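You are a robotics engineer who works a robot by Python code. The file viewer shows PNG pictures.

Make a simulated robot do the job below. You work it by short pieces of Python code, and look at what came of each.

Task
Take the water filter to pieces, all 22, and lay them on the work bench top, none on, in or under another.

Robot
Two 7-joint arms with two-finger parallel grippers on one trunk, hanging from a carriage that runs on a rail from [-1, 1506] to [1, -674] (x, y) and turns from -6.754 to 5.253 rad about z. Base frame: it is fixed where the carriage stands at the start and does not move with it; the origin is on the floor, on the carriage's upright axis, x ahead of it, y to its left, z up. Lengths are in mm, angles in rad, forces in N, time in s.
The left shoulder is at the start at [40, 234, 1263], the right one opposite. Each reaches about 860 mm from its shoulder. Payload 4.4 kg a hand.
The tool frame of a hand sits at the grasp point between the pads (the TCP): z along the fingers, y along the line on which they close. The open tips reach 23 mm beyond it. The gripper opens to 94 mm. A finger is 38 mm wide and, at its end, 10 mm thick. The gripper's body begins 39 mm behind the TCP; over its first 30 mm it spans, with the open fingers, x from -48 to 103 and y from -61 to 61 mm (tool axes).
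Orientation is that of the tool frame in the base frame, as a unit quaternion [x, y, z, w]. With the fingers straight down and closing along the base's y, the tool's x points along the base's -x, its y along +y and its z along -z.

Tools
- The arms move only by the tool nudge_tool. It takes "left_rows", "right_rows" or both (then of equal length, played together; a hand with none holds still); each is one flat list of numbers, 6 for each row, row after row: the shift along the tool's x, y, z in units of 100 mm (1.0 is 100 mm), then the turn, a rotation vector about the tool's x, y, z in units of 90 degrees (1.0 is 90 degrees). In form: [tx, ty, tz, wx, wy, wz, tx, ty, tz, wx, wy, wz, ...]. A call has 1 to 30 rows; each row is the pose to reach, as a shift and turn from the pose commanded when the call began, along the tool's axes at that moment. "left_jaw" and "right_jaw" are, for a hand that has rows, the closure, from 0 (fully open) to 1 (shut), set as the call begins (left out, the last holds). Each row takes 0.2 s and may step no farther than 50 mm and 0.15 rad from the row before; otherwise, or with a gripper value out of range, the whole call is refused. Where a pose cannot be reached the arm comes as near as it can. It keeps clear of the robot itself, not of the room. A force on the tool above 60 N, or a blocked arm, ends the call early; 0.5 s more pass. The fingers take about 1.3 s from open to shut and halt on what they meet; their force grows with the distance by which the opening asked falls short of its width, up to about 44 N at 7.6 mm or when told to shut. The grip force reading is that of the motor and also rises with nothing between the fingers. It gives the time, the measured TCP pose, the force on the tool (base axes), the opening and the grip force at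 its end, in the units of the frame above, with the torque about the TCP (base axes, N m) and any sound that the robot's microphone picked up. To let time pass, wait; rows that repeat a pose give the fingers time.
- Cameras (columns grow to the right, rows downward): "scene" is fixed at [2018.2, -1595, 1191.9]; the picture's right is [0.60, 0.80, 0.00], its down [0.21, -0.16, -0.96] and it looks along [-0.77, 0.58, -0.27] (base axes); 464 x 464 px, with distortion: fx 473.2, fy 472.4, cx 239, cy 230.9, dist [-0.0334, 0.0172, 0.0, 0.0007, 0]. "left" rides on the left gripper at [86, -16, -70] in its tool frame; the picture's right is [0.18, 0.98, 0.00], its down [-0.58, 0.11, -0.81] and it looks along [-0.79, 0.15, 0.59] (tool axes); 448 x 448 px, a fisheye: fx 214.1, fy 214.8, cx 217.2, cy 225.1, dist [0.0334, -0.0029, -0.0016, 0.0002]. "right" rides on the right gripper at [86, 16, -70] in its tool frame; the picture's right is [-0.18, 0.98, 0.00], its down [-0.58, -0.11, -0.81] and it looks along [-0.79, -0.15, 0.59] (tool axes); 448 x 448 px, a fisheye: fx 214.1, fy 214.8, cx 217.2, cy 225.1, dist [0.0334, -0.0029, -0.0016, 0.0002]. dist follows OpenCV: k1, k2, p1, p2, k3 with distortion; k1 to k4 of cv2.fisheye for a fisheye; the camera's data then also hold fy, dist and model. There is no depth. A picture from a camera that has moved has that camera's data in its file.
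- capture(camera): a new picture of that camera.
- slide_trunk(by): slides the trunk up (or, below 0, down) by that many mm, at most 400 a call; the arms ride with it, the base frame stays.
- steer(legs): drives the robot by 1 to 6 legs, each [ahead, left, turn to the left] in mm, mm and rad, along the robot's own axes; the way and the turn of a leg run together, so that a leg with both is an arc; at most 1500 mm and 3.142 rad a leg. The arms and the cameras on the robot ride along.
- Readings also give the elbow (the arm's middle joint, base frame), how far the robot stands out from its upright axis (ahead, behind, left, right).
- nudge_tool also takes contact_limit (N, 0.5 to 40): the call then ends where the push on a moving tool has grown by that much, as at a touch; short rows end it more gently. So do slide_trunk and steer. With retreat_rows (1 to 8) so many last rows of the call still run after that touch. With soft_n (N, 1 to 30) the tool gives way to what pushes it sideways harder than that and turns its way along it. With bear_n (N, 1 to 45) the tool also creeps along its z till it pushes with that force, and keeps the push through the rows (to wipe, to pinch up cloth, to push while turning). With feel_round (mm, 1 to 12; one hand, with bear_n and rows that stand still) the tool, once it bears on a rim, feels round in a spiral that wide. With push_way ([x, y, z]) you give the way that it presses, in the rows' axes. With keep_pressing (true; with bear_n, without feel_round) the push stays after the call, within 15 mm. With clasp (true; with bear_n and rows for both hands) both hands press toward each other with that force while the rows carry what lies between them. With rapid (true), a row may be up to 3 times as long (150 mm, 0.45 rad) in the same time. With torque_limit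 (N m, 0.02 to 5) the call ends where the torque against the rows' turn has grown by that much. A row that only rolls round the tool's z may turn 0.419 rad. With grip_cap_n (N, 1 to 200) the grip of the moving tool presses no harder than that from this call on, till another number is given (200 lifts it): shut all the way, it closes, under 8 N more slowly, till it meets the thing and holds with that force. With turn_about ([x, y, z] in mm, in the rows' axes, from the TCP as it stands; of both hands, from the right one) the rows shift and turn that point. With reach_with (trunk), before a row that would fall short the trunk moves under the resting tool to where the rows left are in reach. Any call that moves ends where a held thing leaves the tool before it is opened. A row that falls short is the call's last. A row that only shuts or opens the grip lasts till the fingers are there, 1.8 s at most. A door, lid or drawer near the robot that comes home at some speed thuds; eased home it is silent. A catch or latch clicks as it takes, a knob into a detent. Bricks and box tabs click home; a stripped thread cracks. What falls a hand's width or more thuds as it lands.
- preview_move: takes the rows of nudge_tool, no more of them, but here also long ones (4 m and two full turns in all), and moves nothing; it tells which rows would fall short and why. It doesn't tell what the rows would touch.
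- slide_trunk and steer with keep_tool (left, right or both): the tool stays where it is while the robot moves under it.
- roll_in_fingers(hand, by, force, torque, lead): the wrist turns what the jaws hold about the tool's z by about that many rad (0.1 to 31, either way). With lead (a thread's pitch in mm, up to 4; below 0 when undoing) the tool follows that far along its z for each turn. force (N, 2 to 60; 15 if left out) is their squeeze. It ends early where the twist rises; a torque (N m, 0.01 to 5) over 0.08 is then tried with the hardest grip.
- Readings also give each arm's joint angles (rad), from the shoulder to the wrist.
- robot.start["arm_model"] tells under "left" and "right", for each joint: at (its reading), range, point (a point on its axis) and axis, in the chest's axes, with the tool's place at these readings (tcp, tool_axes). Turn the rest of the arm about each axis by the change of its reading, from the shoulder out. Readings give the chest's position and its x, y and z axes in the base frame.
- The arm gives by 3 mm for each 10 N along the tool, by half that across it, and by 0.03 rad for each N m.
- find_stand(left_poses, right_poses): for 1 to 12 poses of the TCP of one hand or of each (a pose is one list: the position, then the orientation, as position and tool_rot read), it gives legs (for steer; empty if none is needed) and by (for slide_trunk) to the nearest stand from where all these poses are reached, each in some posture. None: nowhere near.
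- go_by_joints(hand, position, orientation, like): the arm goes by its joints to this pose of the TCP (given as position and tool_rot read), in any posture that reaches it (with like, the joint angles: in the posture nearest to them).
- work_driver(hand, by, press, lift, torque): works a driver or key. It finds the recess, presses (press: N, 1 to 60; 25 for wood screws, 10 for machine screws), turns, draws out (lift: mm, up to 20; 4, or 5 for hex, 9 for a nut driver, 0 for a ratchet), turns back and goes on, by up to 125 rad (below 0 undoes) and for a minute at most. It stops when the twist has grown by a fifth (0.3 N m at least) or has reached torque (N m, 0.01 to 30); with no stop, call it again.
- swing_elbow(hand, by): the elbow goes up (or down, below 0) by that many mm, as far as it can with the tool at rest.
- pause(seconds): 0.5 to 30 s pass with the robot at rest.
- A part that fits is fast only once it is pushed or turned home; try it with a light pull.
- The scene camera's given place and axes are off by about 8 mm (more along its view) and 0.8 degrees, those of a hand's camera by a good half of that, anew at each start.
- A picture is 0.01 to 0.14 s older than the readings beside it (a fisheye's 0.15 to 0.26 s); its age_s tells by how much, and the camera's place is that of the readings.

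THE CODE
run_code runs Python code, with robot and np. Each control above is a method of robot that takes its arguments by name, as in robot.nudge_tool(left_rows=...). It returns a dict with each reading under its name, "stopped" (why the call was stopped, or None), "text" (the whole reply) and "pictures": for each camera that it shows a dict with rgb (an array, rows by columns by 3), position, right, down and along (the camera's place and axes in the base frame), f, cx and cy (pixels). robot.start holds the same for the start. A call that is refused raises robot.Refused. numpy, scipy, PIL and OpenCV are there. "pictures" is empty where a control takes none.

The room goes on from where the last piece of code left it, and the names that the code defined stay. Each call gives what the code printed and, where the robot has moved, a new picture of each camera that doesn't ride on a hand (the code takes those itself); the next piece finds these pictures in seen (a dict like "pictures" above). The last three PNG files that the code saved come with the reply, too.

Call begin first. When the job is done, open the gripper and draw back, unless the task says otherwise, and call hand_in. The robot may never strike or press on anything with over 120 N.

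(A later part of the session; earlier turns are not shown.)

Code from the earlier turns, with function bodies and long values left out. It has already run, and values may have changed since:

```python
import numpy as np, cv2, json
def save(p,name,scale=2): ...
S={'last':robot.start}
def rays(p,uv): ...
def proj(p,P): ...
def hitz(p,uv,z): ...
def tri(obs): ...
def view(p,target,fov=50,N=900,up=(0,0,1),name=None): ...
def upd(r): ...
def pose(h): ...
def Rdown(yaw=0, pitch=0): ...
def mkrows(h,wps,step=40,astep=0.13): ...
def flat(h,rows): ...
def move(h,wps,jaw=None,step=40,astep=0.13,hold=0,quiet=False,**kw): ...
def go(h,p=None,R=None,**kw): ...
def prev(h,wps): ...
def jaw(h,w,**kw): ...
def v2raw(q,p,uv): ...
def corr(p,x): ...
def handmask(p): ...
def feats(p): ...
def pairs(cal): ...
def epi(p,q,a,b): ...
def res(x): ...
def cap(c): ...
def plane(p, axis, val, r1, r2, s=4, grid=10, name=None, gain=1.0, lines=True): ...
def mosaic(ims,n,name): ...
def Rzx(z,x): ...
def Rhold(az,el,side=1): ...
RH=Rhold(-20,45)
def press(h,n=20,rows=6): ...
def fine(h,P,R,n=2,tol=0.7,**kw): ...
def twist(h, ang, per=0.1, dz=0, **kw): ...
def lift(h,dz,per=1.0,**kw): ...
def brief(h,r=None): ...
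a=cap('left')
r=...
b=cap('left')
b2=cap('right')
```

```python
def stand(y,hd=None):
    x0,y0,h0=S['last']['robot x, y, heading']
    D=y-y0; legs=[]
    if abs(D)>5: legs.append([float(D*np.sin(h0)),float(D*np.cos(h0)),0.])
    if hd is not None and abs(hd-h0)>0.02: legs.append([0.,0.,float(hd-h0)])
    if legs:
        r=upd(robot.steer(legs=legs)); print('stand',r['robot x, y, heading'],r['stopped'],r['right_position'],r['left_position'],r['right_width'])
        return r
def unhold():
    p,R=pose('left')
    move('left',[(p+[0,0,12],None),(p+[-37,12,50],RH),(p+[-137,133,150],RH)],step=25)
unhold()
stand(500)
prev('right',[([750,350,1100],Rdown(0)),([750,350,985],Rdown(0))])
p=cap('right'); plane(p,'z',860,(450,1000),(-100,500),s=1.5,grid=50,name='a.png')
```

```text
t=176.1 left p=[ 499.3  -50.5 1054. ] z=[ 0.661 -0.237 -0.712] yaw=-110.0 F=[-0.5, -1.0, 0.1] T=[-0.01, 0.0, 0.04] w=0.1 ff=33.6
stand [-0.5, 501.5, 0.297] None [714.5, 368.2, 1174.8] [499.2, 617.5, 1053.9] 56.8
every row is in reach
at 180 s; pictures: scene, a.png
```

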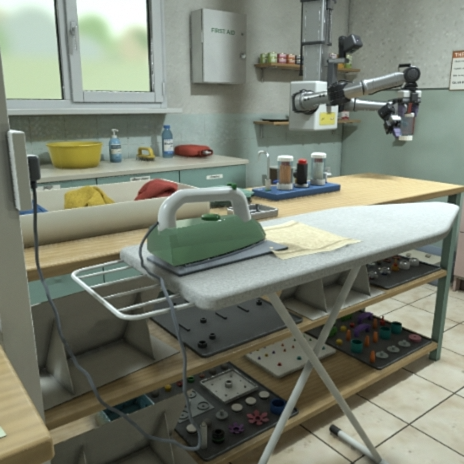

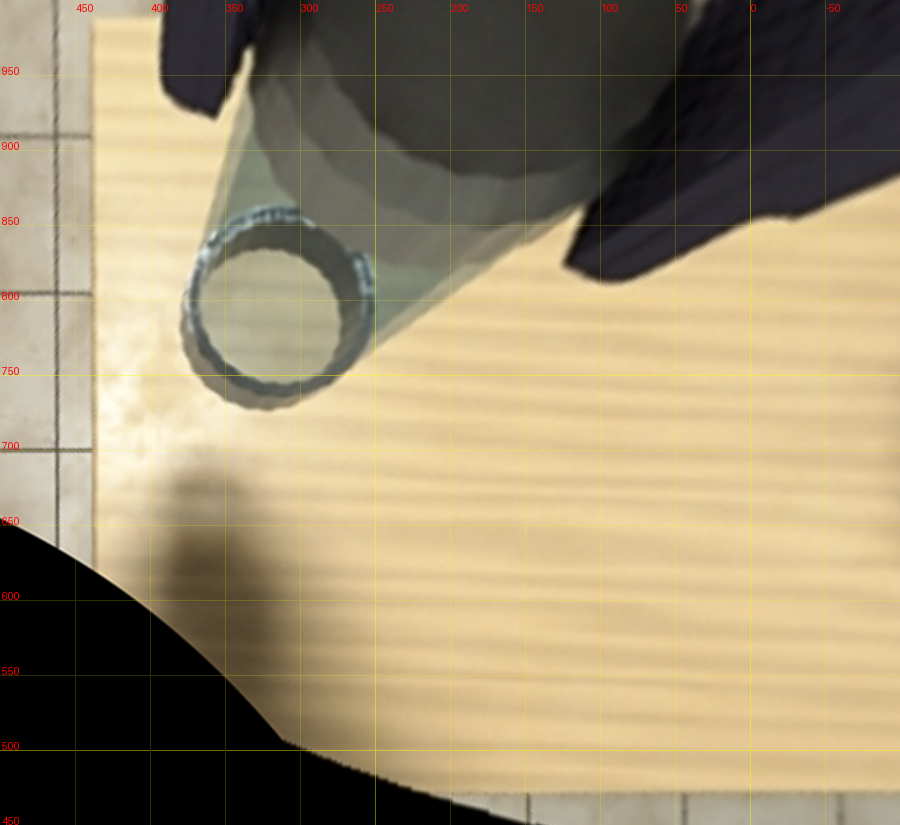

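```python
def setdown(x,y,ztouch,R,wopen,zsafe,h='right',lim=3,margin=12,below=8):
    p,_=pose(h)
    go(h,[x,y,max(p[2],zsafe)],R,quiet=True)
    go(h,[x,y,ztouch+margin+15],R,quiet=True,step=30)
    go(h,[x,y,ztouch+margin],R,quiet=True,step=8,hold=1)
    r=go(h,[x,y,ztouch-below],R,step=2,contact_limit=lim)
    if not r['stopped']:
        print('NO TOUCH'); return False
    jaw(h,wopen)
    p,_=pose(h)
    go(h,p+[0,0,15],None,step=8,quiet=True)
    go(h,[p[0],p[1],zsafe],None,step=25)
    return True
setdown(760,360,988,Rdown(0),76,1080)
p=cap('right'); view(p,[760,360,920],60,name='a.png')
```

```text
t=186.8 right p=[762.4 360.3 988.1] z=[-0.002  0.    -1.   ] yaw=-0.1 F=[0.0, 0.9, 0.1] T=[-0.05, 0.03, 0.01] w=56.8 ff=42.8 STOP=stopped in row 8 (right hand): the force on the tool changed by as much as was asked; the commanded pose now l
t=187.6 right p=[760.3 359.8 989.5] z=[-0.002  0.    -1.   ] yaw=-0.1 F=[-0.4, 0.0, 0.4] T=[0.03, 0.0, 0.01] w=75.7 ff=0.0
t=190.4 right p=[ 761.5  361.  1078. ] z=[-0.002  0.    -1.   ] yaw=-0.1 F=[0.3, 0.0, 0.8] T=[-0.02, -0.01, -0.03] w=75.7 ff=0.1
at 190 s; pictures: scene, a.png
```

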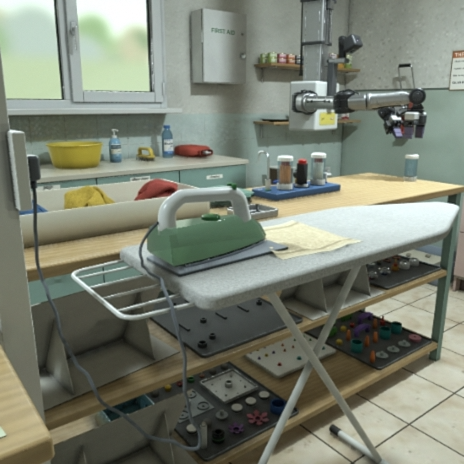

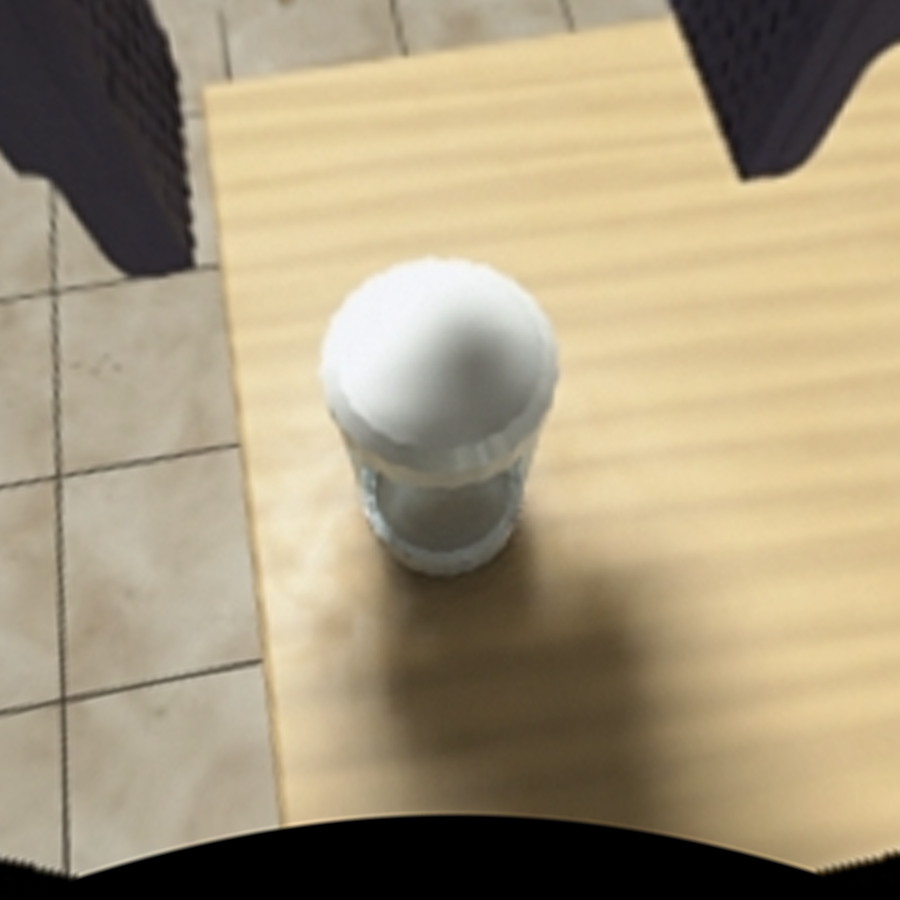

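```python
go('right',[700,370,1130],Rdown(-20),quiet=True)
stand(-170)
def hold(P=(637,-182),R=None,n=20):
    R=R or RH
    P=np.array([P[0],P[1],913.])
    move('left',[(P+[-137,133,145],R),(P+[-37,12,47],R)],step=30,quiet=True)
    go('left',P+[0,0,12],R,step=12,quiet=True,hold=1)
    r=go('left',P+[0,0,-10],R,step=3,contact_limit=4,quiet=True)
    if not r['stopped']: print('NO TOUCH'); return
    press('left',n)
hold((635,-175))
go('right',[715,-391,1110],Rdown(-20,0),jaw=1-72/94.2,quiet=True)
go('right',[715,-391,1065],Rdown(-20,0),step=15,hold=1)
p=cap('right'); mosaic([plane(p,'z',1015,(650,780),(-470,-340),s=6),view(p,[700,-400,950],80,N=780)['rgb']],2,'a.png')
```

```text
stand [2.0, -181.6, 0.303] None [699.4, -305.7, 1131.1] [497.7, -57.4, 1054.9] 75.7
t=201.4 left p=[ 634.8 -175.   912.2] z=[ 0.665 -0.245 -0.706] yaw=-110.0 F=[-0.3, 0.4, 0.9] T=[0.0, 0.0, -0.01] w=0.1 ff=33.1 STOP=stopped in row 6 (left hand): the force on the tool changed by as much as was asked; the commanded pose now li
t=202.8 left p=[ 634.6 -174.9  912. ] z=[ 0.671 -0.246 -0.699] yaw=-110.1 F=[-5.5, 1.9, 19.3] T=[0.0, -0.06, 0.03] w=0.1 ff=32.5
t=205.7 right p=[ 715.  -390.6 1065.8] z=[-0.002  0.    -1.   ] yaw=-20.1 F=[0.1, 0.6, -0.3] T=[0.02, 0.01, -0.01] w=71.8 ff=0.1
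at 206 s; pictures: scene, a.png
```

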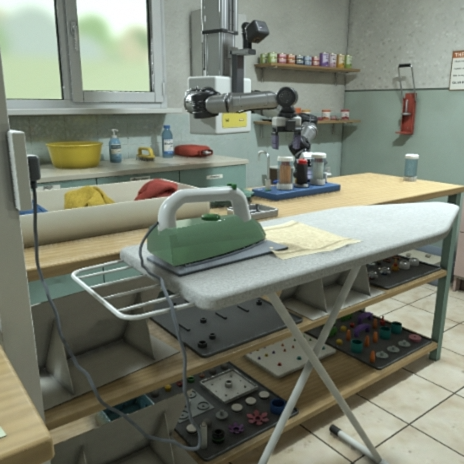

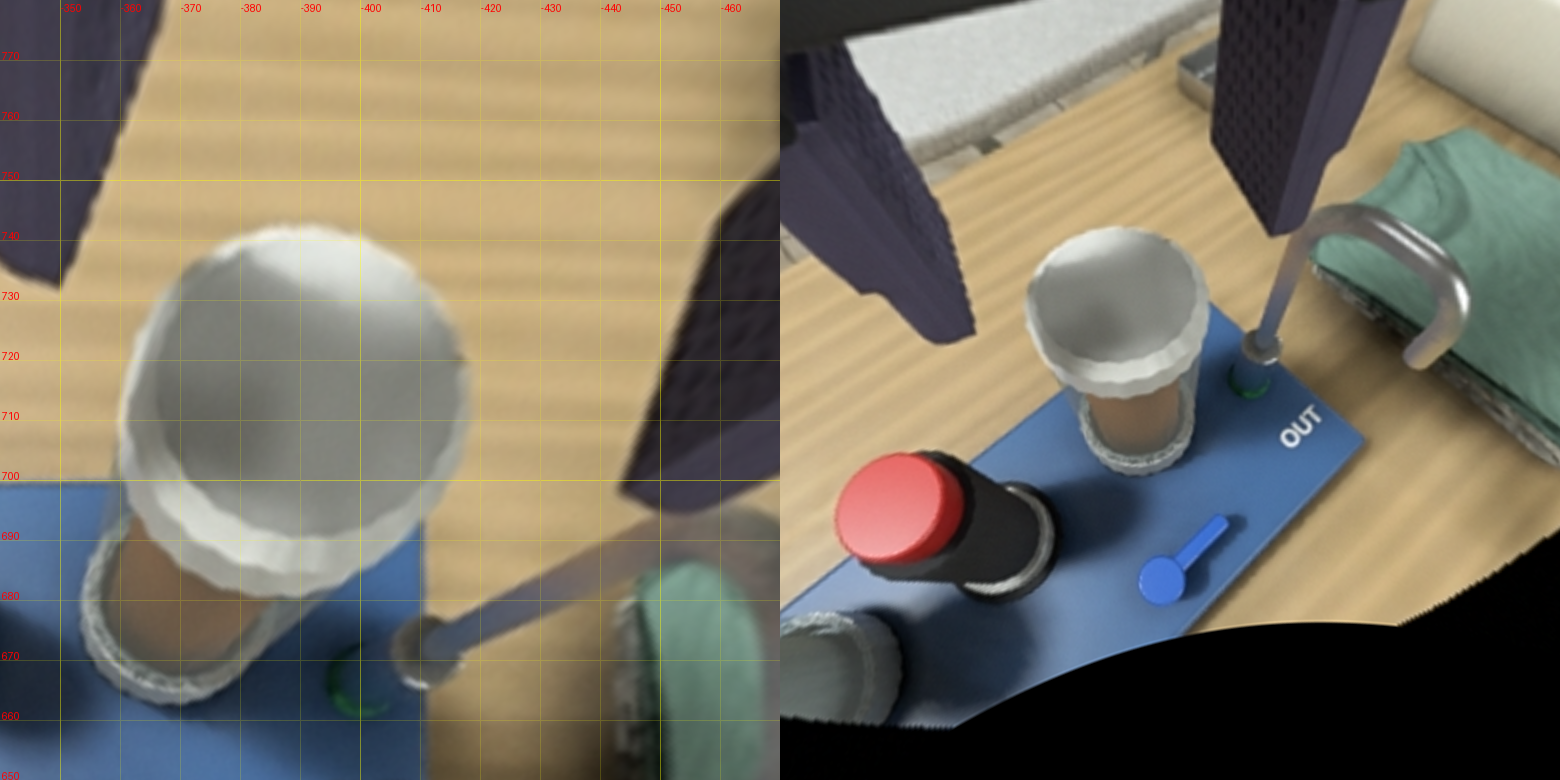

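```python
def loosen(cx,cy,yaw0=-55,z=1021):
    go('right',[cx,cy,1050],Rdown(yaw0),jaw=1-70/94.2,step=15,quiet=True,hold=1)
    r=go('right',[cx,cy,z],Rdown(yaw0),step=6,contact_limit=5,quiet=True)
    if r['stopped']: return False
    fine('right',np.array([cx,cy,z]),Rdown(yaw0))
    jaw('right',0,grip_cap_n=40); upd(robot.pause(seconds=0.5)); brief('right')
    for i in range(5):
        r=twist('right',0.03,per=0.015)
        if abs(r['right_torque'][2])>1.5 or r['stopped']: return False
    for i in range(7):
        r=twist('right',0.12,per=0.04,dz=0.05)
        if abs(r['right_torque'][2])>1.5 or r['stopped']: return False
    brief('left'); return True
ok=loosen(717,-391.3)
p=cap('right'); view(p,[700,-400,950],80,N=780,name='a.png')
```

```text
t=209.7 right p=[ 717.  -391.5 1018.8] z=[-0.004 -0.003 -1.   ] yaw=-54.9 F=[-0.1, -0.2, 0.3] T=[-0.03, 0.02, 0.0] w=69.8 ff=0.0
t=210.9 right p=[ 717.  -391.5 1019.8] z=[-0.007 -0.001 -1.   ] yaw=-55.0 F=[-2.4, -0.2, 1.3] T=[-0.29, 0.15, 0.04] w=56.9 ff=44.6
t=211.4 right p=[ 717.  -391.5 1019.8] z=[-0.007 -0.001 -1.   ] yaw=-55.0 F=[-2.6, -0.7, 1.6] T=[-0.27, 0.19, -0.02] w=56.9 ff=43.7
t=212.2 right p=[ 717.  -391.5 1019.8] z=[-0.005 -0.002 -1.   ] yaw=-54.8 F=[-2.5, 0.3, 0.4] T=[-0.22, 0.19, -0.97] w=56.9 ff=43.7
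t=212.8 right p=[ 717.  -391.5 1019.8] z=[-0.005 -0.002 -1.   ] yaw=-53.2 F=[-2.2, 1.0, 0.0] T=[-0.21, 0.14, -0.89] w=56.9 ff=43.9
t=213.4 right p=[ 717.  -391.5 1019.8] z=[-0.006 -0.004 -1.   ] yaw=-51.4 F=[-1.4, -0.1, 0.6] T=[-0.23, 0.21, -0.86] w=56.9 ff=43.8
t=214.1 right p=[ 717.1 -391.4 1019.9] z=[-0.008 -0.003 -1.   ] yaw=-49.3 F=[-2.8, -0.3, 1.8] T=[-0.23, 0.27, -0.81] w=56.9 ff=44.5
t=214.7 right p=[ 717.1 -391.4 1019.9] z=[-0.006 -0.004 -1.   ] yaw=-47.8 F=[-5.0, -1.1, 1.8] T=[-0.22, 0.25, -0.81] w=56.9 ff=44.0
t=215.5 right p=[ 717.3 -391.3 1019.9] z=[-0.005 -0.002 -1.   ] yaw=-40.6 F=[-0.5, -0.1, 0.7] T=[-0.28, 0.16, -0.62] w=56.9 ff=43.8
t=216.3 right p=[ 717.4 -391.1 1019.9] z=[-0.004 -0.005 -1.   ] yaw=-33.5 F=[-1.9, -0.2, -0.3] T=[-0.19, 0.17, -0.43] w=56.9 ff=44.1
t=217.1 right p=[ 716.7 -392.9 1020. ] z=[-0.005 -0.005 -1.   ] yaw=-26.3 F=[-2.2, -0.4, -0.6] T=[-0.2, 0.21, -0.31] w=56.9 ff=43.6
t=218.1 right p=[ 716.7 -392.8 1020. ] z=[-0.003 -0.006 -1.   ] yaw=-19.0 F=[-2.5, 0.0, 1.6] T=[-0.27, 0.2, -0.15] w=56.9 ff=43.5
t=219.2 right p=[ 716.8 -392.6 1020.1] z=[-0.005 -0.008 -1.   ] yaw=-12.1 F=[0.3, 2.3, 0.6] T=[-0.46, 0.0, -0.01] w=56.9 ff=43.7
t=220.2 right p=[ 716.8 -392.4 1020.1] z=[-0.002 -0.006 -1.   ] yaw=-4.9 F=[-0.6, 2.0, -0.3] T=[-0.23, 0.29, -0.05] w=56.9 ff=44.0
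t=221.1 right p=[ 717.5 -391.3 1021. ] z=[-0.002 -0.008 -1.   ] yaw=1.6 F=[-0.5, 3.1, -0.8] T=[-0.17, -0.02, -0.02] w=56.9 ff=44.2
t=221.1 left p=[ 634.7 -174.9  911.9] z=[ 0.672 -0.25  -0.697] yaw=-110.3 F=[-3.7, 0.9, 20.8] T=[-0.01, -0.14, 0.06] w=0.1 ff=33.6
at 221 s; pictures: scene, a.png
```

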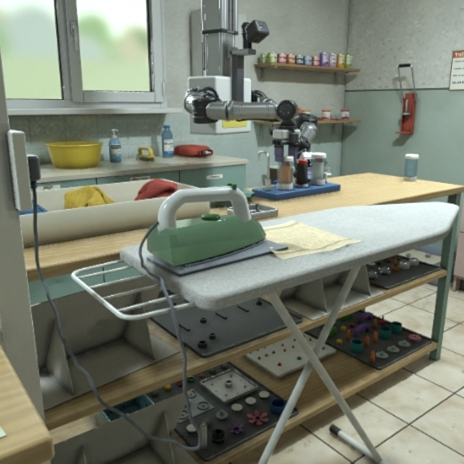

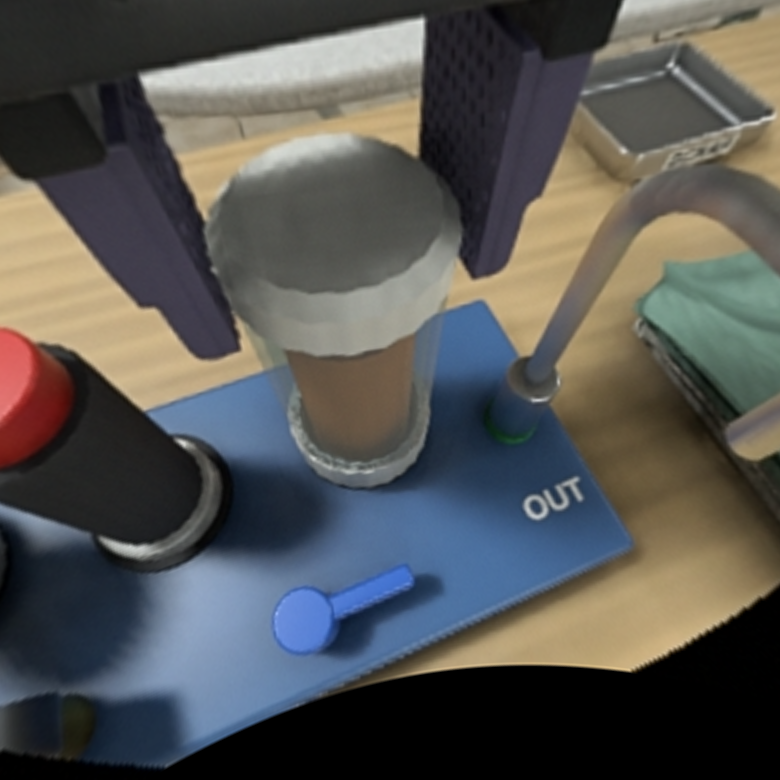

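```python
def spinoff(cx,cy,z=1021.5,yaw=-30,by=-25):
    jaw('right',69)
    go('right',[cx,cy,z],Rdown(yaw),hold=1,quiet=True)
    r=upd(robot.roll_in_fingers(hand='right',by=by,force=20,lead=-3)); brief('right'); brief('left')
    return bool(r['stopped']) and 'come off' in r['stopped']
def liftoff(cx,cy,ztop=1180):
    p,R=pose('right'); M=R.as_matrix(); yaw=np.degrees(np.arctan2(-M[0,1],M[1,1]))
    r=go('right',[cx,cy,p[2]+30],Rdown(yaw),step=5,contact_limit=6)
    if not r['stopped']: r=go('right',[cx,cy,ztop],Rdown(yaw),step=10,contact_limit=6)
    return not r['stopped']
ok=spinoff(716.8,-391.6)
if ok: ok=liftoff(716.8,-391.6)
p=cap('right'); mosaic([view(p,[715,-391,980],60,N=700)['rgb'],view(cap('scene'),[713,-301,1020],12,N=700)['rgb']],2,'a.png')
```

```text
t=222.1 right p=[ 717.9 -391.6 1021.3] z=[-0.002  0.002 -1.   ] yaw=1.7 F=[0.2, 0.1, 0.3] T=[0.0, 0.01, -0.03] w=68.8 ff=0.1
t=293.4 right p=[ 715.9 -392.3 1027.4] z=[-0.009  0.007 -1.   ] yaw=9.9 F=[0.3, -0.1, -0.6] T=[-0.01, 0.02, -0.03] w=72.5 ff=0.2
   >> fingers rolled: -16.406 | strokes: 6
t=293.4 left p=[ 635.2 -175.   911.9] z=[ 0.672 -0.248 -0.698] yaw=-110.2 F=[-3.3, 1.5, 20.1] T=[-0.05, -0.08, 0.0] w=0.1 ff=33.1
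   >> fingers rolled: -16.406 | strokes: 6
at 293 s; pictures: scene, a.png
```

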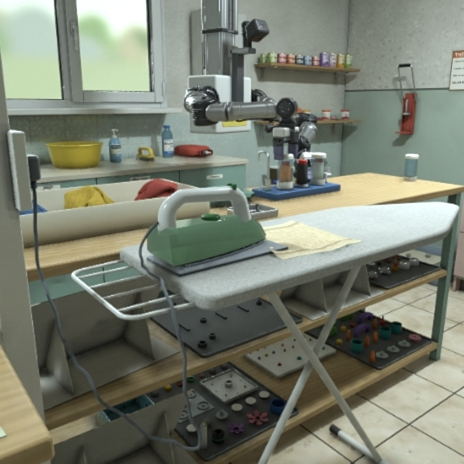

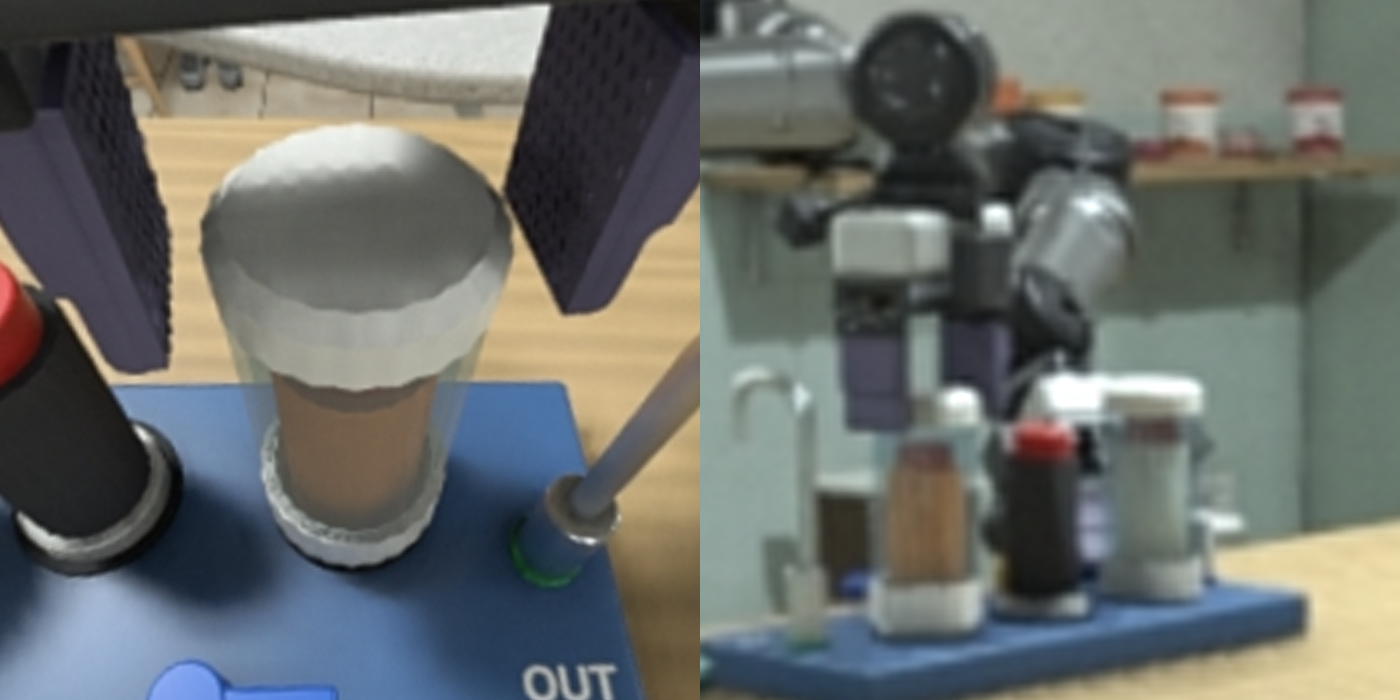

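```python
ok=spinoff(716.8,-391.6,z=1028.5,by=-12)
if ok: ok=liftoff(716.8,-391.6)
p=cap('right'); mosaic([view(p,[715,-391,980],60,N=700)['rgb'],view(cap('scene'),[713,-301,1020],12,N=700)['rgb']],2,'a.png')
```

```text
t=294.3 right p=[ 715.4 -390.7 1028.4] z=[-0.007  0.007 -1.   ] yaw=10.0 F=[0.5, 0.2, 0.3] T=[0.0, 0.01, -0.01] w=68.7 ff=0.0
t=312.7 right p=[ 715.9 -390.2 1034.8] z=[ 0.    -0.002 -1.   ] yaw=10.0 F=[-0.4, 0.4, -0.9] T=[0.03, -0.01, 0.01] w=57.3 ff=16.5 STOP=it has come off its thread and is still held
   >> fingers rolled: -3.84 | strokes: 2 | stopped: it has come off its thread and is still held
t=312.7 left p=[ 635.3 -175.   911.9] z=[ 0.674 -0.249 -0.696] yaw=-110.4 F=[-2.0, 0.9, 20.4] T=[-0.04, -0.14, -0.05] w=0.1 ff=33.0 STOP=it has come off its thread and is still held
   >> fingers rolled: -3.84 | strokes: 2 | stopped: it has come off its thread and is still held
t=314.5 right p=[ 715.2 -392.4 1064.5] z=[ 0.002 -0.002 -1.   ] yaw=10.1 F=[1.0, 0.8, -1.1] T=[-0.03, -0.01, -0.02] w=57.0 ff=41.8
t=319.6 right p=[ 717.4 -392.6 1179.9] z=[-0.004 -0.    -1.   ] yaw=10.0 F=[-0.4, 0.1, -0.7] T=[0.03, 0.04, 0.01] w=57.0 ff=42.3
at 320 s; pictures: scene, a.png
```

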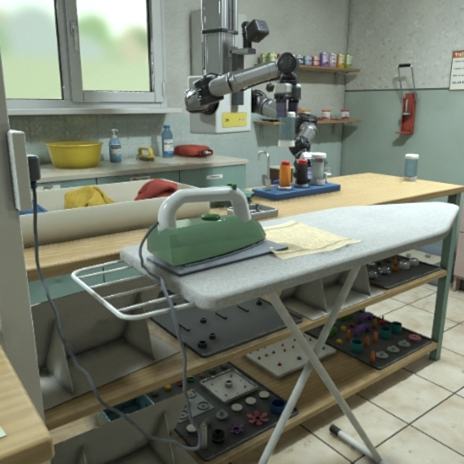

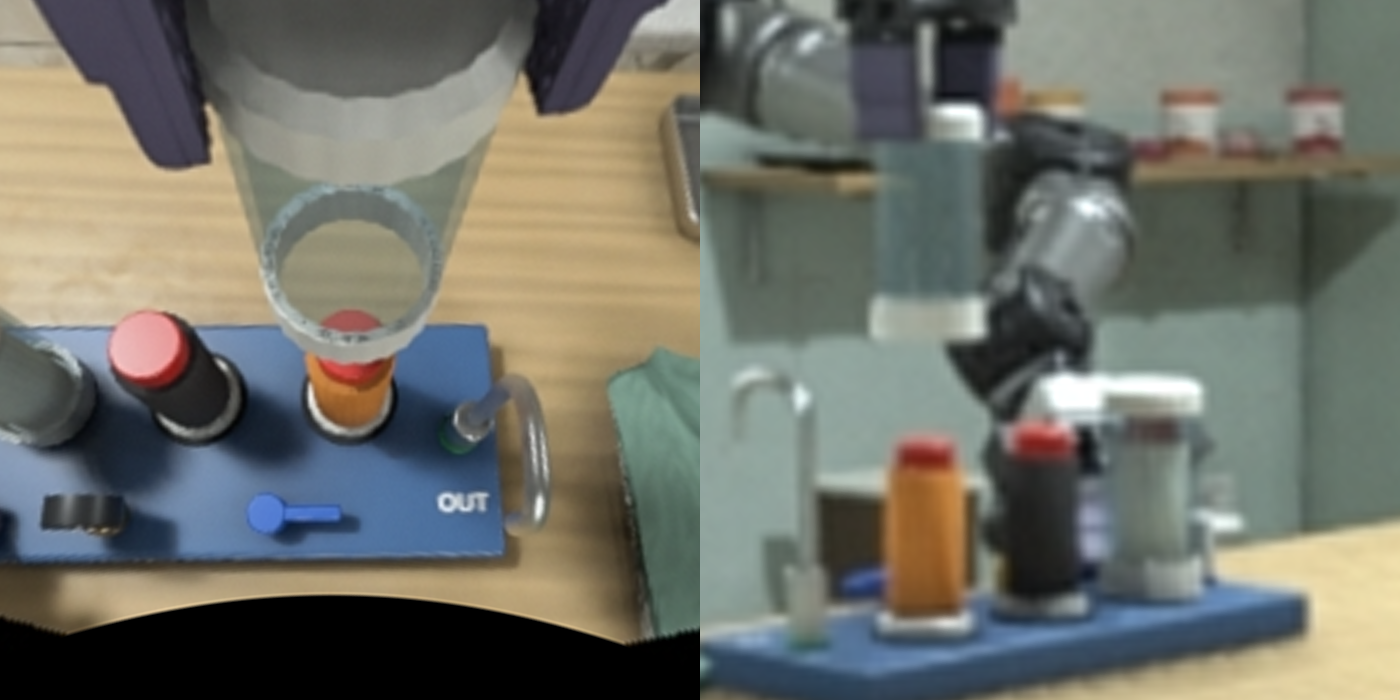

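```python
unhold()
go('right',[680,-320,1180],Rdown(0),quiet=True)
stand(500)
ok=setdown(660,360,988,Rdown(0),76,1080)
p=cap('right'); view(p,[680,360,920],60,N=600,name='a.png')
if ok:
    go('right',[700,370,1130],Rdown(-20),quiet=True)
    stand(-170)
    hold((635,-172))
    go('right',[711,-211,1110],Rdown(-20,0),jaw=1-72/94.2,quiet=True)
    go('right',[711,-211,1065],Rdown(-20,0),step=10,hold=1,contact_limit=6)
    p=cap('right'); mosaic([plane(p,'z',1015,(650,780),(-280,-150),s=6),view(cap('left'),[700,-200,1020],110,N=780)['rgb']],2,'b.png')
```

```text
t=322.5 left p=[ 499.2  -41.7 1055. ] z=[ 0.657 -0.237 -0.716] yaw=-109.5 F=[0.3, 0.0, 0.2] T=[0.03, 0.04, 0.01] w=0.1 ff=32.8
stand [0.2, 494.4, 0.297] None [680.6, 357.4, 1182.2] [499.6, 633.3, 1055.8] 57.0
t=333.8 right p=[659.8 359.3 986.6] z=[-0.004  0.002 -1.   ] yaw=-0.0 F=[-0.5, 0.0, 0.5] T=[0.0, 0.0, 0.0] w=57.0 ff=41.9 STOP=stopped in row 9 (right hand): the force on the tool changed by as much as was asked; the commanded pose now l
t=334.8 right p=[659.8 359.3 986.6] z=[-0.004  0.002 -1.   ] yaw=-0.0 F=[-0.7, 0.4, 0.7] T=[-0.03, -0.02, 0.02] w=75.9 ff=0.1
t=337.0 right p=[ 658.8  359.  1080.1] z=[-0.004  0.002 -1.   ] yaw=-0.0 F=[0.1, -0.5, 0.4] T=[0.02, -0.03, 0.01] w=75.9 ff=0.0
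stand [0.6, -164.3, 0.293] None [700.4, -295.0, 1129.9] [502.3, -28.9, 1055.0] 75.9
t=347.4 left p=[ 635.  -173.1  911.7] z=[ 0.668 -0.245 -0.703] yaw=-110.2 F=[-0.6, -0.2, 0.6] T=[0.01, -0.02, -0.01] w=0.1 ff=33.4 STOP=stopped in row 7 (left hand): the force on the tool changed by as much as was asked; the commanded pose now li
t=348.7 left p=[ 634.8 -173.1  911.5] z=[ 0.671 -0.247 -0.699] yaw=-110.3 F=[-3.8, 1.3, 17.9] T=[-0.13, -0.09, 0.05] w=0.1 ff=32.9
t=352.8 right p=[ 712.3 -213.1 1064.7] z=[-0.002  0.    -1.   ] yaw=-20.1 F=[-0.8, -0.2, -0.4] T=[0.01, 0.03, 0.0] w=72.0 ff=0.1
at 353 s; pictures: scene, a.png, b.png
```

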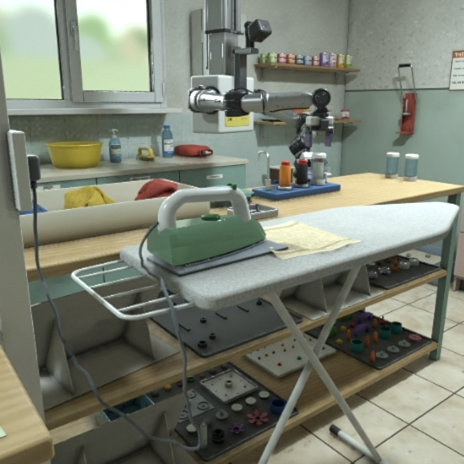

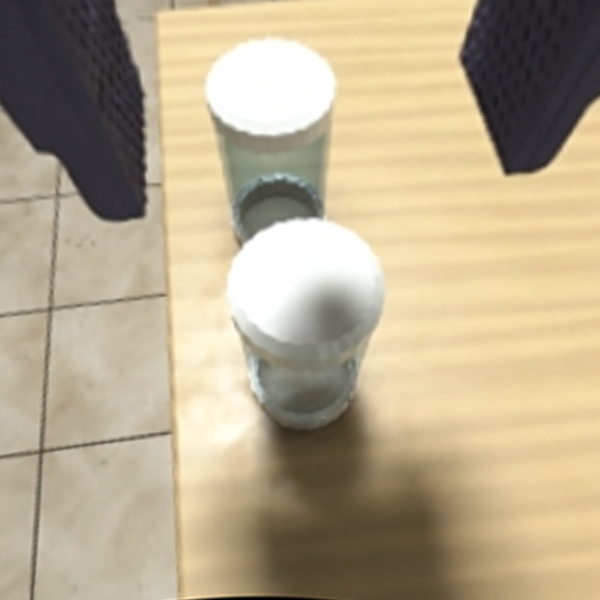

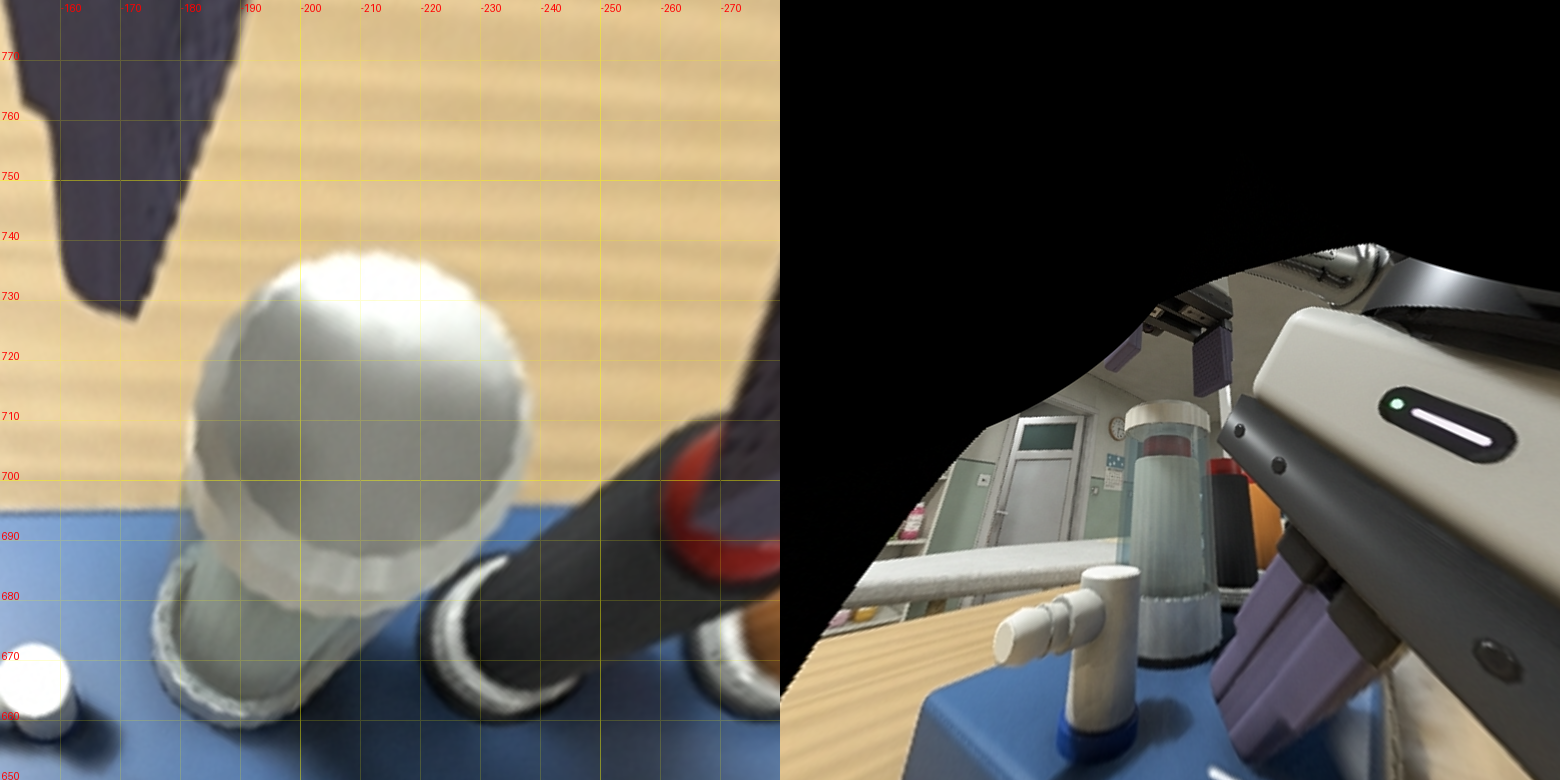

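```python
ok=loosen(712.3,-211.3)
if ok:
    ok=spinoff(712.3,-211.3)
    if not ok and not S['last']['stopped']:
        ok=spinoff(712.3,-211.3,z=pose('right')[0][2]+1,by=-12)
    if ok: ok=liftoff(712.3,-211.3)
p=cap('right'); mosaic([view(p,[712,-211,980],60,N=700)['rgb'],view(cap('left'),[712,-211,950],70,N=700)['rgb']],2,'a.png')
```

```text
t=356.5 right p=[ 711.9 -211.1 1020.5] z=[ 0.004 -0.    -1.   ] yaw=-55.2 F=[0.4, -0.1, 0.2] T=[0.0, 0.01, -0.01] w=70.3 ff=0.1
t=357.8 right p=[ 712.6 -209.8 1019.5] z=[ 0.006  0.003 -1.   ] yaw=-55.2 F=[3.3, 3.1, 0.2] T=[0.1, -0.35, -0.11] w=56.3 ff=44.2
t=358.3 right p=[ 712.6 -209.7 1019.5] z=[ 0.006  0.003 -1.   ] yaw=-55.2 F=[5.6, 2.2, -0.2] T=[-0.09, 0.45, 0.08] w=56.3 ff=43.4
t=359.0 right p=[ 712.6 -209.8 1019.5] z=[ 0.005  0.002 -1.   ] yaw=-55.2 F=[0.7, 2.4, -0.2] T=[0.39, -0.83, -0.77] w=56.3 ff=44.1
t=359.6 right p=[ 712.5 -209.8 1019.5] z=[ 0.002 -0.001 -1.   ] yaw=-53.6 F=[2.7, 2.2, -0.9] T=[0.25, -0.18, -0.95] w=56.3 ff=44.1
t=360.1 right p=[ 712.5 -209.8 1019.5] z=[ 0.005  0.002 -1.   ] yaw=-52.0 F=[2.9, 3.0, 1.1] T=[0.26, -0.12, -0.82] w=56.3 ff=43.9
t=360.7 right p=[ 712.4 -209.9 1019.5] z=[ 0.005  0.002 -1.   ] yaw=-50.0 F=[1.2, 2.8, 0.2] T=[0.29, -0.52, -0.81] w=56.3 ff=43.3
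t=361.3 right p=[ 712.4 -209.9 1019.5] z=[ 0.003  0.003 -1.   ] yaw=-48.1 F=[0.9, 0.1, -0.2] T=[0.27, -0.1, -0.76] w=56.3 ff=43.9
t=362.1 right p=[ 712.2 -210.1 1019.5] z=[ 0.004  0.005 -1.   ] yaw=-40.9 F=[-0.6, -1.6, 0.3] T=[0.36, -0.35, -0.61] w=56.3 ff=43.7
t=362.9 right p=[ 711.7 -210.3 1019.9] z=[ 0.001  0.004 -1.   ] yaw=-33.6 F=[-0.9, -0.8, -0.8] T=[0.34, -0.57, -0.43] w=56.3 ff=44.0
t=363.8 right p=[ 711.6 -210.5 1019.9] z=[-0.001  0.004 -1.   ] yaw=-26.8 F=[-0.1, -1.5, -0.2] T=[0.42, -0.59, -0.31] w=56.3 ff=43.7
t=364.6 right p=[ 711.5 -210.8 1019.9] z=[ 0.001  0.004 -1.   ] yaw=-19.6 F=[3.2, -0.5, 0.0] T=[-0.15, 0.2, -0.17] w=56.3 ff=43.9
t=365.5 right p=[ 711.9 -209.6 1020.1] z=[-0.004  0.004 -1.   ] yaw=-12.1 F=[-0.9, -3.4, 0.1] T=[0.13, 0.02, -0.02] w=56.3 ff=43.8
t=366.4 right p=[ 711.9 -209.9 1020.2] z=[-0.004  0.004 -1.   ] yaw=-5.6 F=[-0.2, -3.4, -0.3] T=[0.03, 0.2, -0.02] w=56.3 ff=44.2
t=367.2 right p=[ 711.9 -210.1 1020.2] z=[-0.002  0.004 -1.   ] yaw=1.1 F=[-0.9, -3.2, 0.1] T=[0.14, -0.36, -0.07] w=56.3 ff=44.2
t=367.2 left p=[ 634.9 -173.1  911.4] z=[ 0.671 -0.247 -0.699] yaw=-110.3 F=[-3.6, 3.2, 21.0] T=[-0.05, -0.08, 0.01] w=0.1 ff=33.3
t=368.2 right p=[ 711.3 -209.5 1021.6] z=[-0.002  0.004 -1.   ] yaw=1.4 F=[0.7, -0.2, -0.2] T=[-0.01, 0.0, -0.02] w=68.6 ff=0.1
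t=440.5 right p=[ 714.5 -211.8 1028.8] z=[-0.002  0.022 -1.   ] yaw=20.9 F=[-0.1, -0.4, -0.4] T=[0.0, 0.04, -0.04] w=72.5 ff=0.1
   >> fingers rolled: -16.581 | strokes: 6
t=440.5 left p=[ 635.3 -173.2  911.4] z=[ 0.671 -0.247 -0.699] yaw=-110.3 F=[-3.3, 2.3, 20.0] T=[-0.05, -0.12, -0.03] w=0.1 ff=32.3
   >> fingers rolled: -16.581 | strokes: 6
t=441.4 right p=[ 714.6 -211.6 1025.9] z=[ 0.002  0.023 -1.   ] yaw=20.7 F=[1.5, -0.6, -0.3] T=[0.0, 0.0, 0.0] w=69.1 ff=0.1
t=460.1 right p=[ 713.5 -210.5 1037.7] z=[ 0.002  0.002 -1.   ] yaw=20.3 F=[0.0, -0.8, -0.8] T=[0.0, -0.01, 0.0] w=58.0 ff=17.0 STOP=it has come off its thread and is still held
   >> fingers rolled: -4.014 | strokes: 2 | stopped: it has come off its thread and is still held
t=460.1 left p=[ 635.4 -173.2  911.4] z=[ 0.671 -0.247 -0.699] yaw=-110.3 F=[-2.9, 1.1, 19.5] T=[-0.05, -0.11, 0.01] w=0.1 ff=32.8 STOP=it has come off its thread and is still held
   >> fingers rolled: -4.014 | strokes: 2 | stopped: it has come off its thread and is still held
t=461.9 right p=[ 713.8 -212.9 1066.8] z=[ 0.002  0.002 -1.   ] yaw=20.3 F=[0.3, -0.8, -1.0] T=[-0.01, -0.01, 0.0] w=57.1 ff=42.0
t=467.0 right p=[ 712.2 -208.5 1181.7] z=[-0.001 -0.004 -1.   ] yaw=20.1 F=[-0.5, 0.4, -0.4] T=[-0.03, 0.03, 0.05] w=57.1 ff=41.9
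at 467 s; pictures: scene, a.png
```

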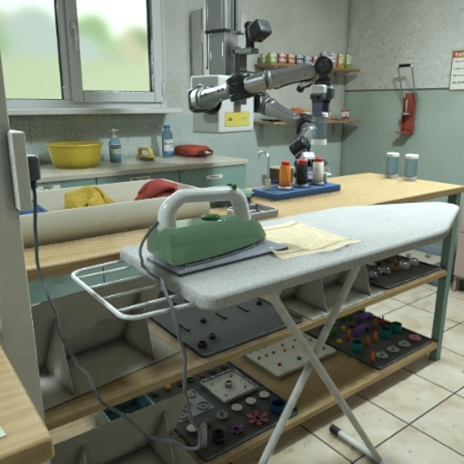

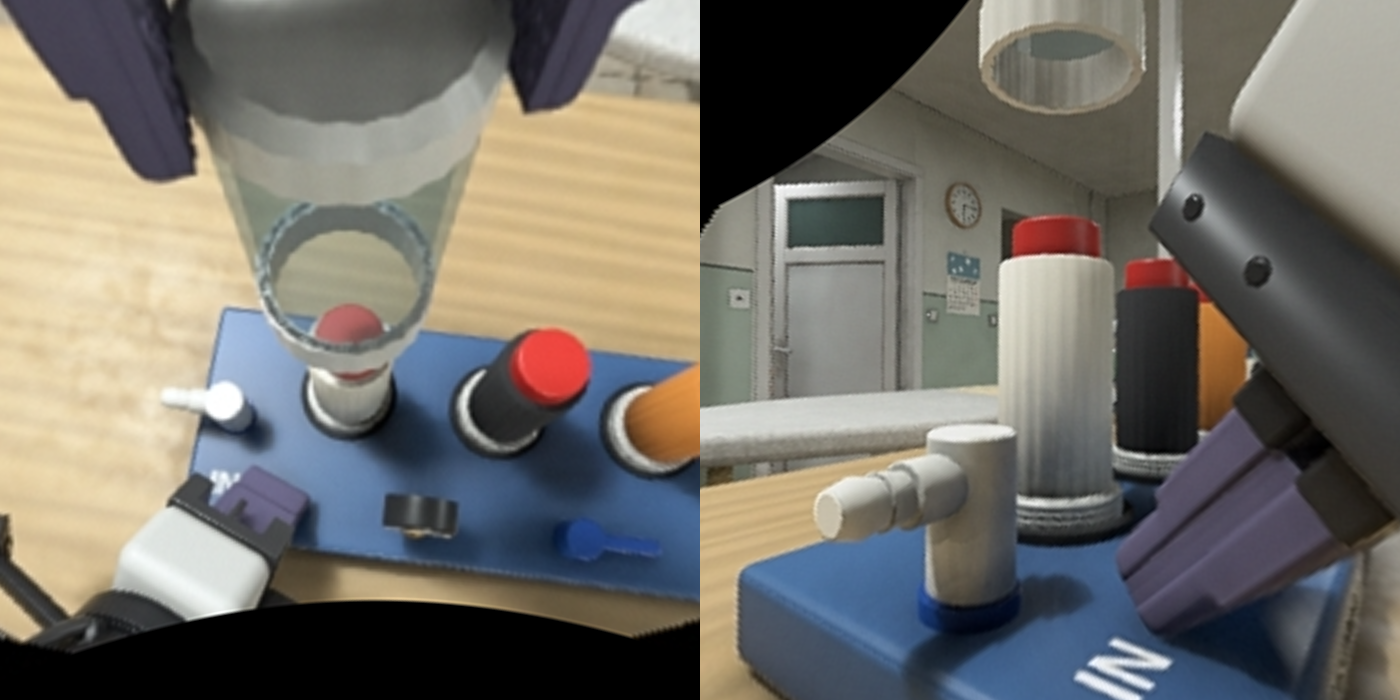

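```python
unhold()
go('right',[660,-300,1180],Rdown(0),quiet=True)
stand(500)
ok=setdown(560,360,989,Rdown(0),76,1080)
p=cap('right'); view(p,[640,360,920],60,N=600,name='a.png')
if ok:
    go('right',[680,370,1130],Rdown(-20),quiet=True)
    stand(-170)
    hold((635,-175))
    go('right',[713.5,-301,1100],Rdown(-20,0),jaw=1-50/94.2,quiet=True)
    go('right',[713.5,-301,1050],Rdown(-20,0),step=10,hold=1)
    p=cap('right'); mosaic([plane(p,'z',999,(660,760),(-420,-180),s=6),plane(cap('left'),'y',-211,(880,1020),(650,780),s=5)],1,'b.png')
```

```text
t=469.9 left p=[ 499.   -40.1 1055.5] z=[ 0.657 -0.245 -0.713] yaw=-109.9 F=[0.3, -0.7, -0.1] T=[0.0, 0.0, 0.0] w=0.1 ff=33.2
stand [1.4, 502.5, 0.285] None [660.5, 364.2, 1182.1] [499.7, 621.8, 1053.9] 57.1
t=481.2 right p=[559.1 359.9 990.1] z=[ 0.     0.002 -1.   ] yaw=-0.0 F=[-0.9, -0.9, 0.2] T=[0.0, 0.03, 0.0] w=57.1 ff=41.9 STOP=stopped in row 8 (right hand): the force on the tool changed by as much as was asked; the commanded pose now l
t=481.9 right p=[560.6 359.6 990.3] z=[ 0.     0.002 -1.   ] yaw=-0.0 F=[0.0, 0.2, -0.5] T=[-0.04, -0.03, 0.01] w=76.3 ff=0.0
t=484.1 right p=[ 558.7  361.1 1080.5] z=[ 0.     0.002 -1.   ] yaw=-0.0 F=[0.6, -0.4, 0.0] T=[0.01, -0.02, 0.0] w=76.3 ff=0.0
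stand [-2.0, -164.5, 0.287] None [680.8, -299.9, 1128.7] [499.3, -46.6, 1054.0] 76.3
t=494.6 left p=[ 635.6 -174.8  912.8] z=[ 0.667 -0.241 -0.705] yaw=-110.0 F=[0.4, -0.5, 0.7] T=[-0.03, -0.01, -0.01] w=0.1 ff=33.6 STOP=stopped in row 6 (left hand): the force on the tool changed by as much as was asked; the commanded pose now li
t=495.9 left p=[ 635.5 -174.6  912.5] z=[ 0.67  -0.249 -0.7  ] yaw=-109.8 F=[-3.4, 1.5, 19.1] T=[0.04, -0.13, 0.03] w=0.1 ff=33.0
t=499.3 right p=[ 711.5 -301.4 1049.9] z=[ 0.002 -0.    -1.   ] yaw=-19.9 F=[0.1, 0.4, 0.1] T=[-0.01, 0.01, 0.04] w=50.1 ff=0.2
at 499 s; pictures: scene, a.png, b.png
```

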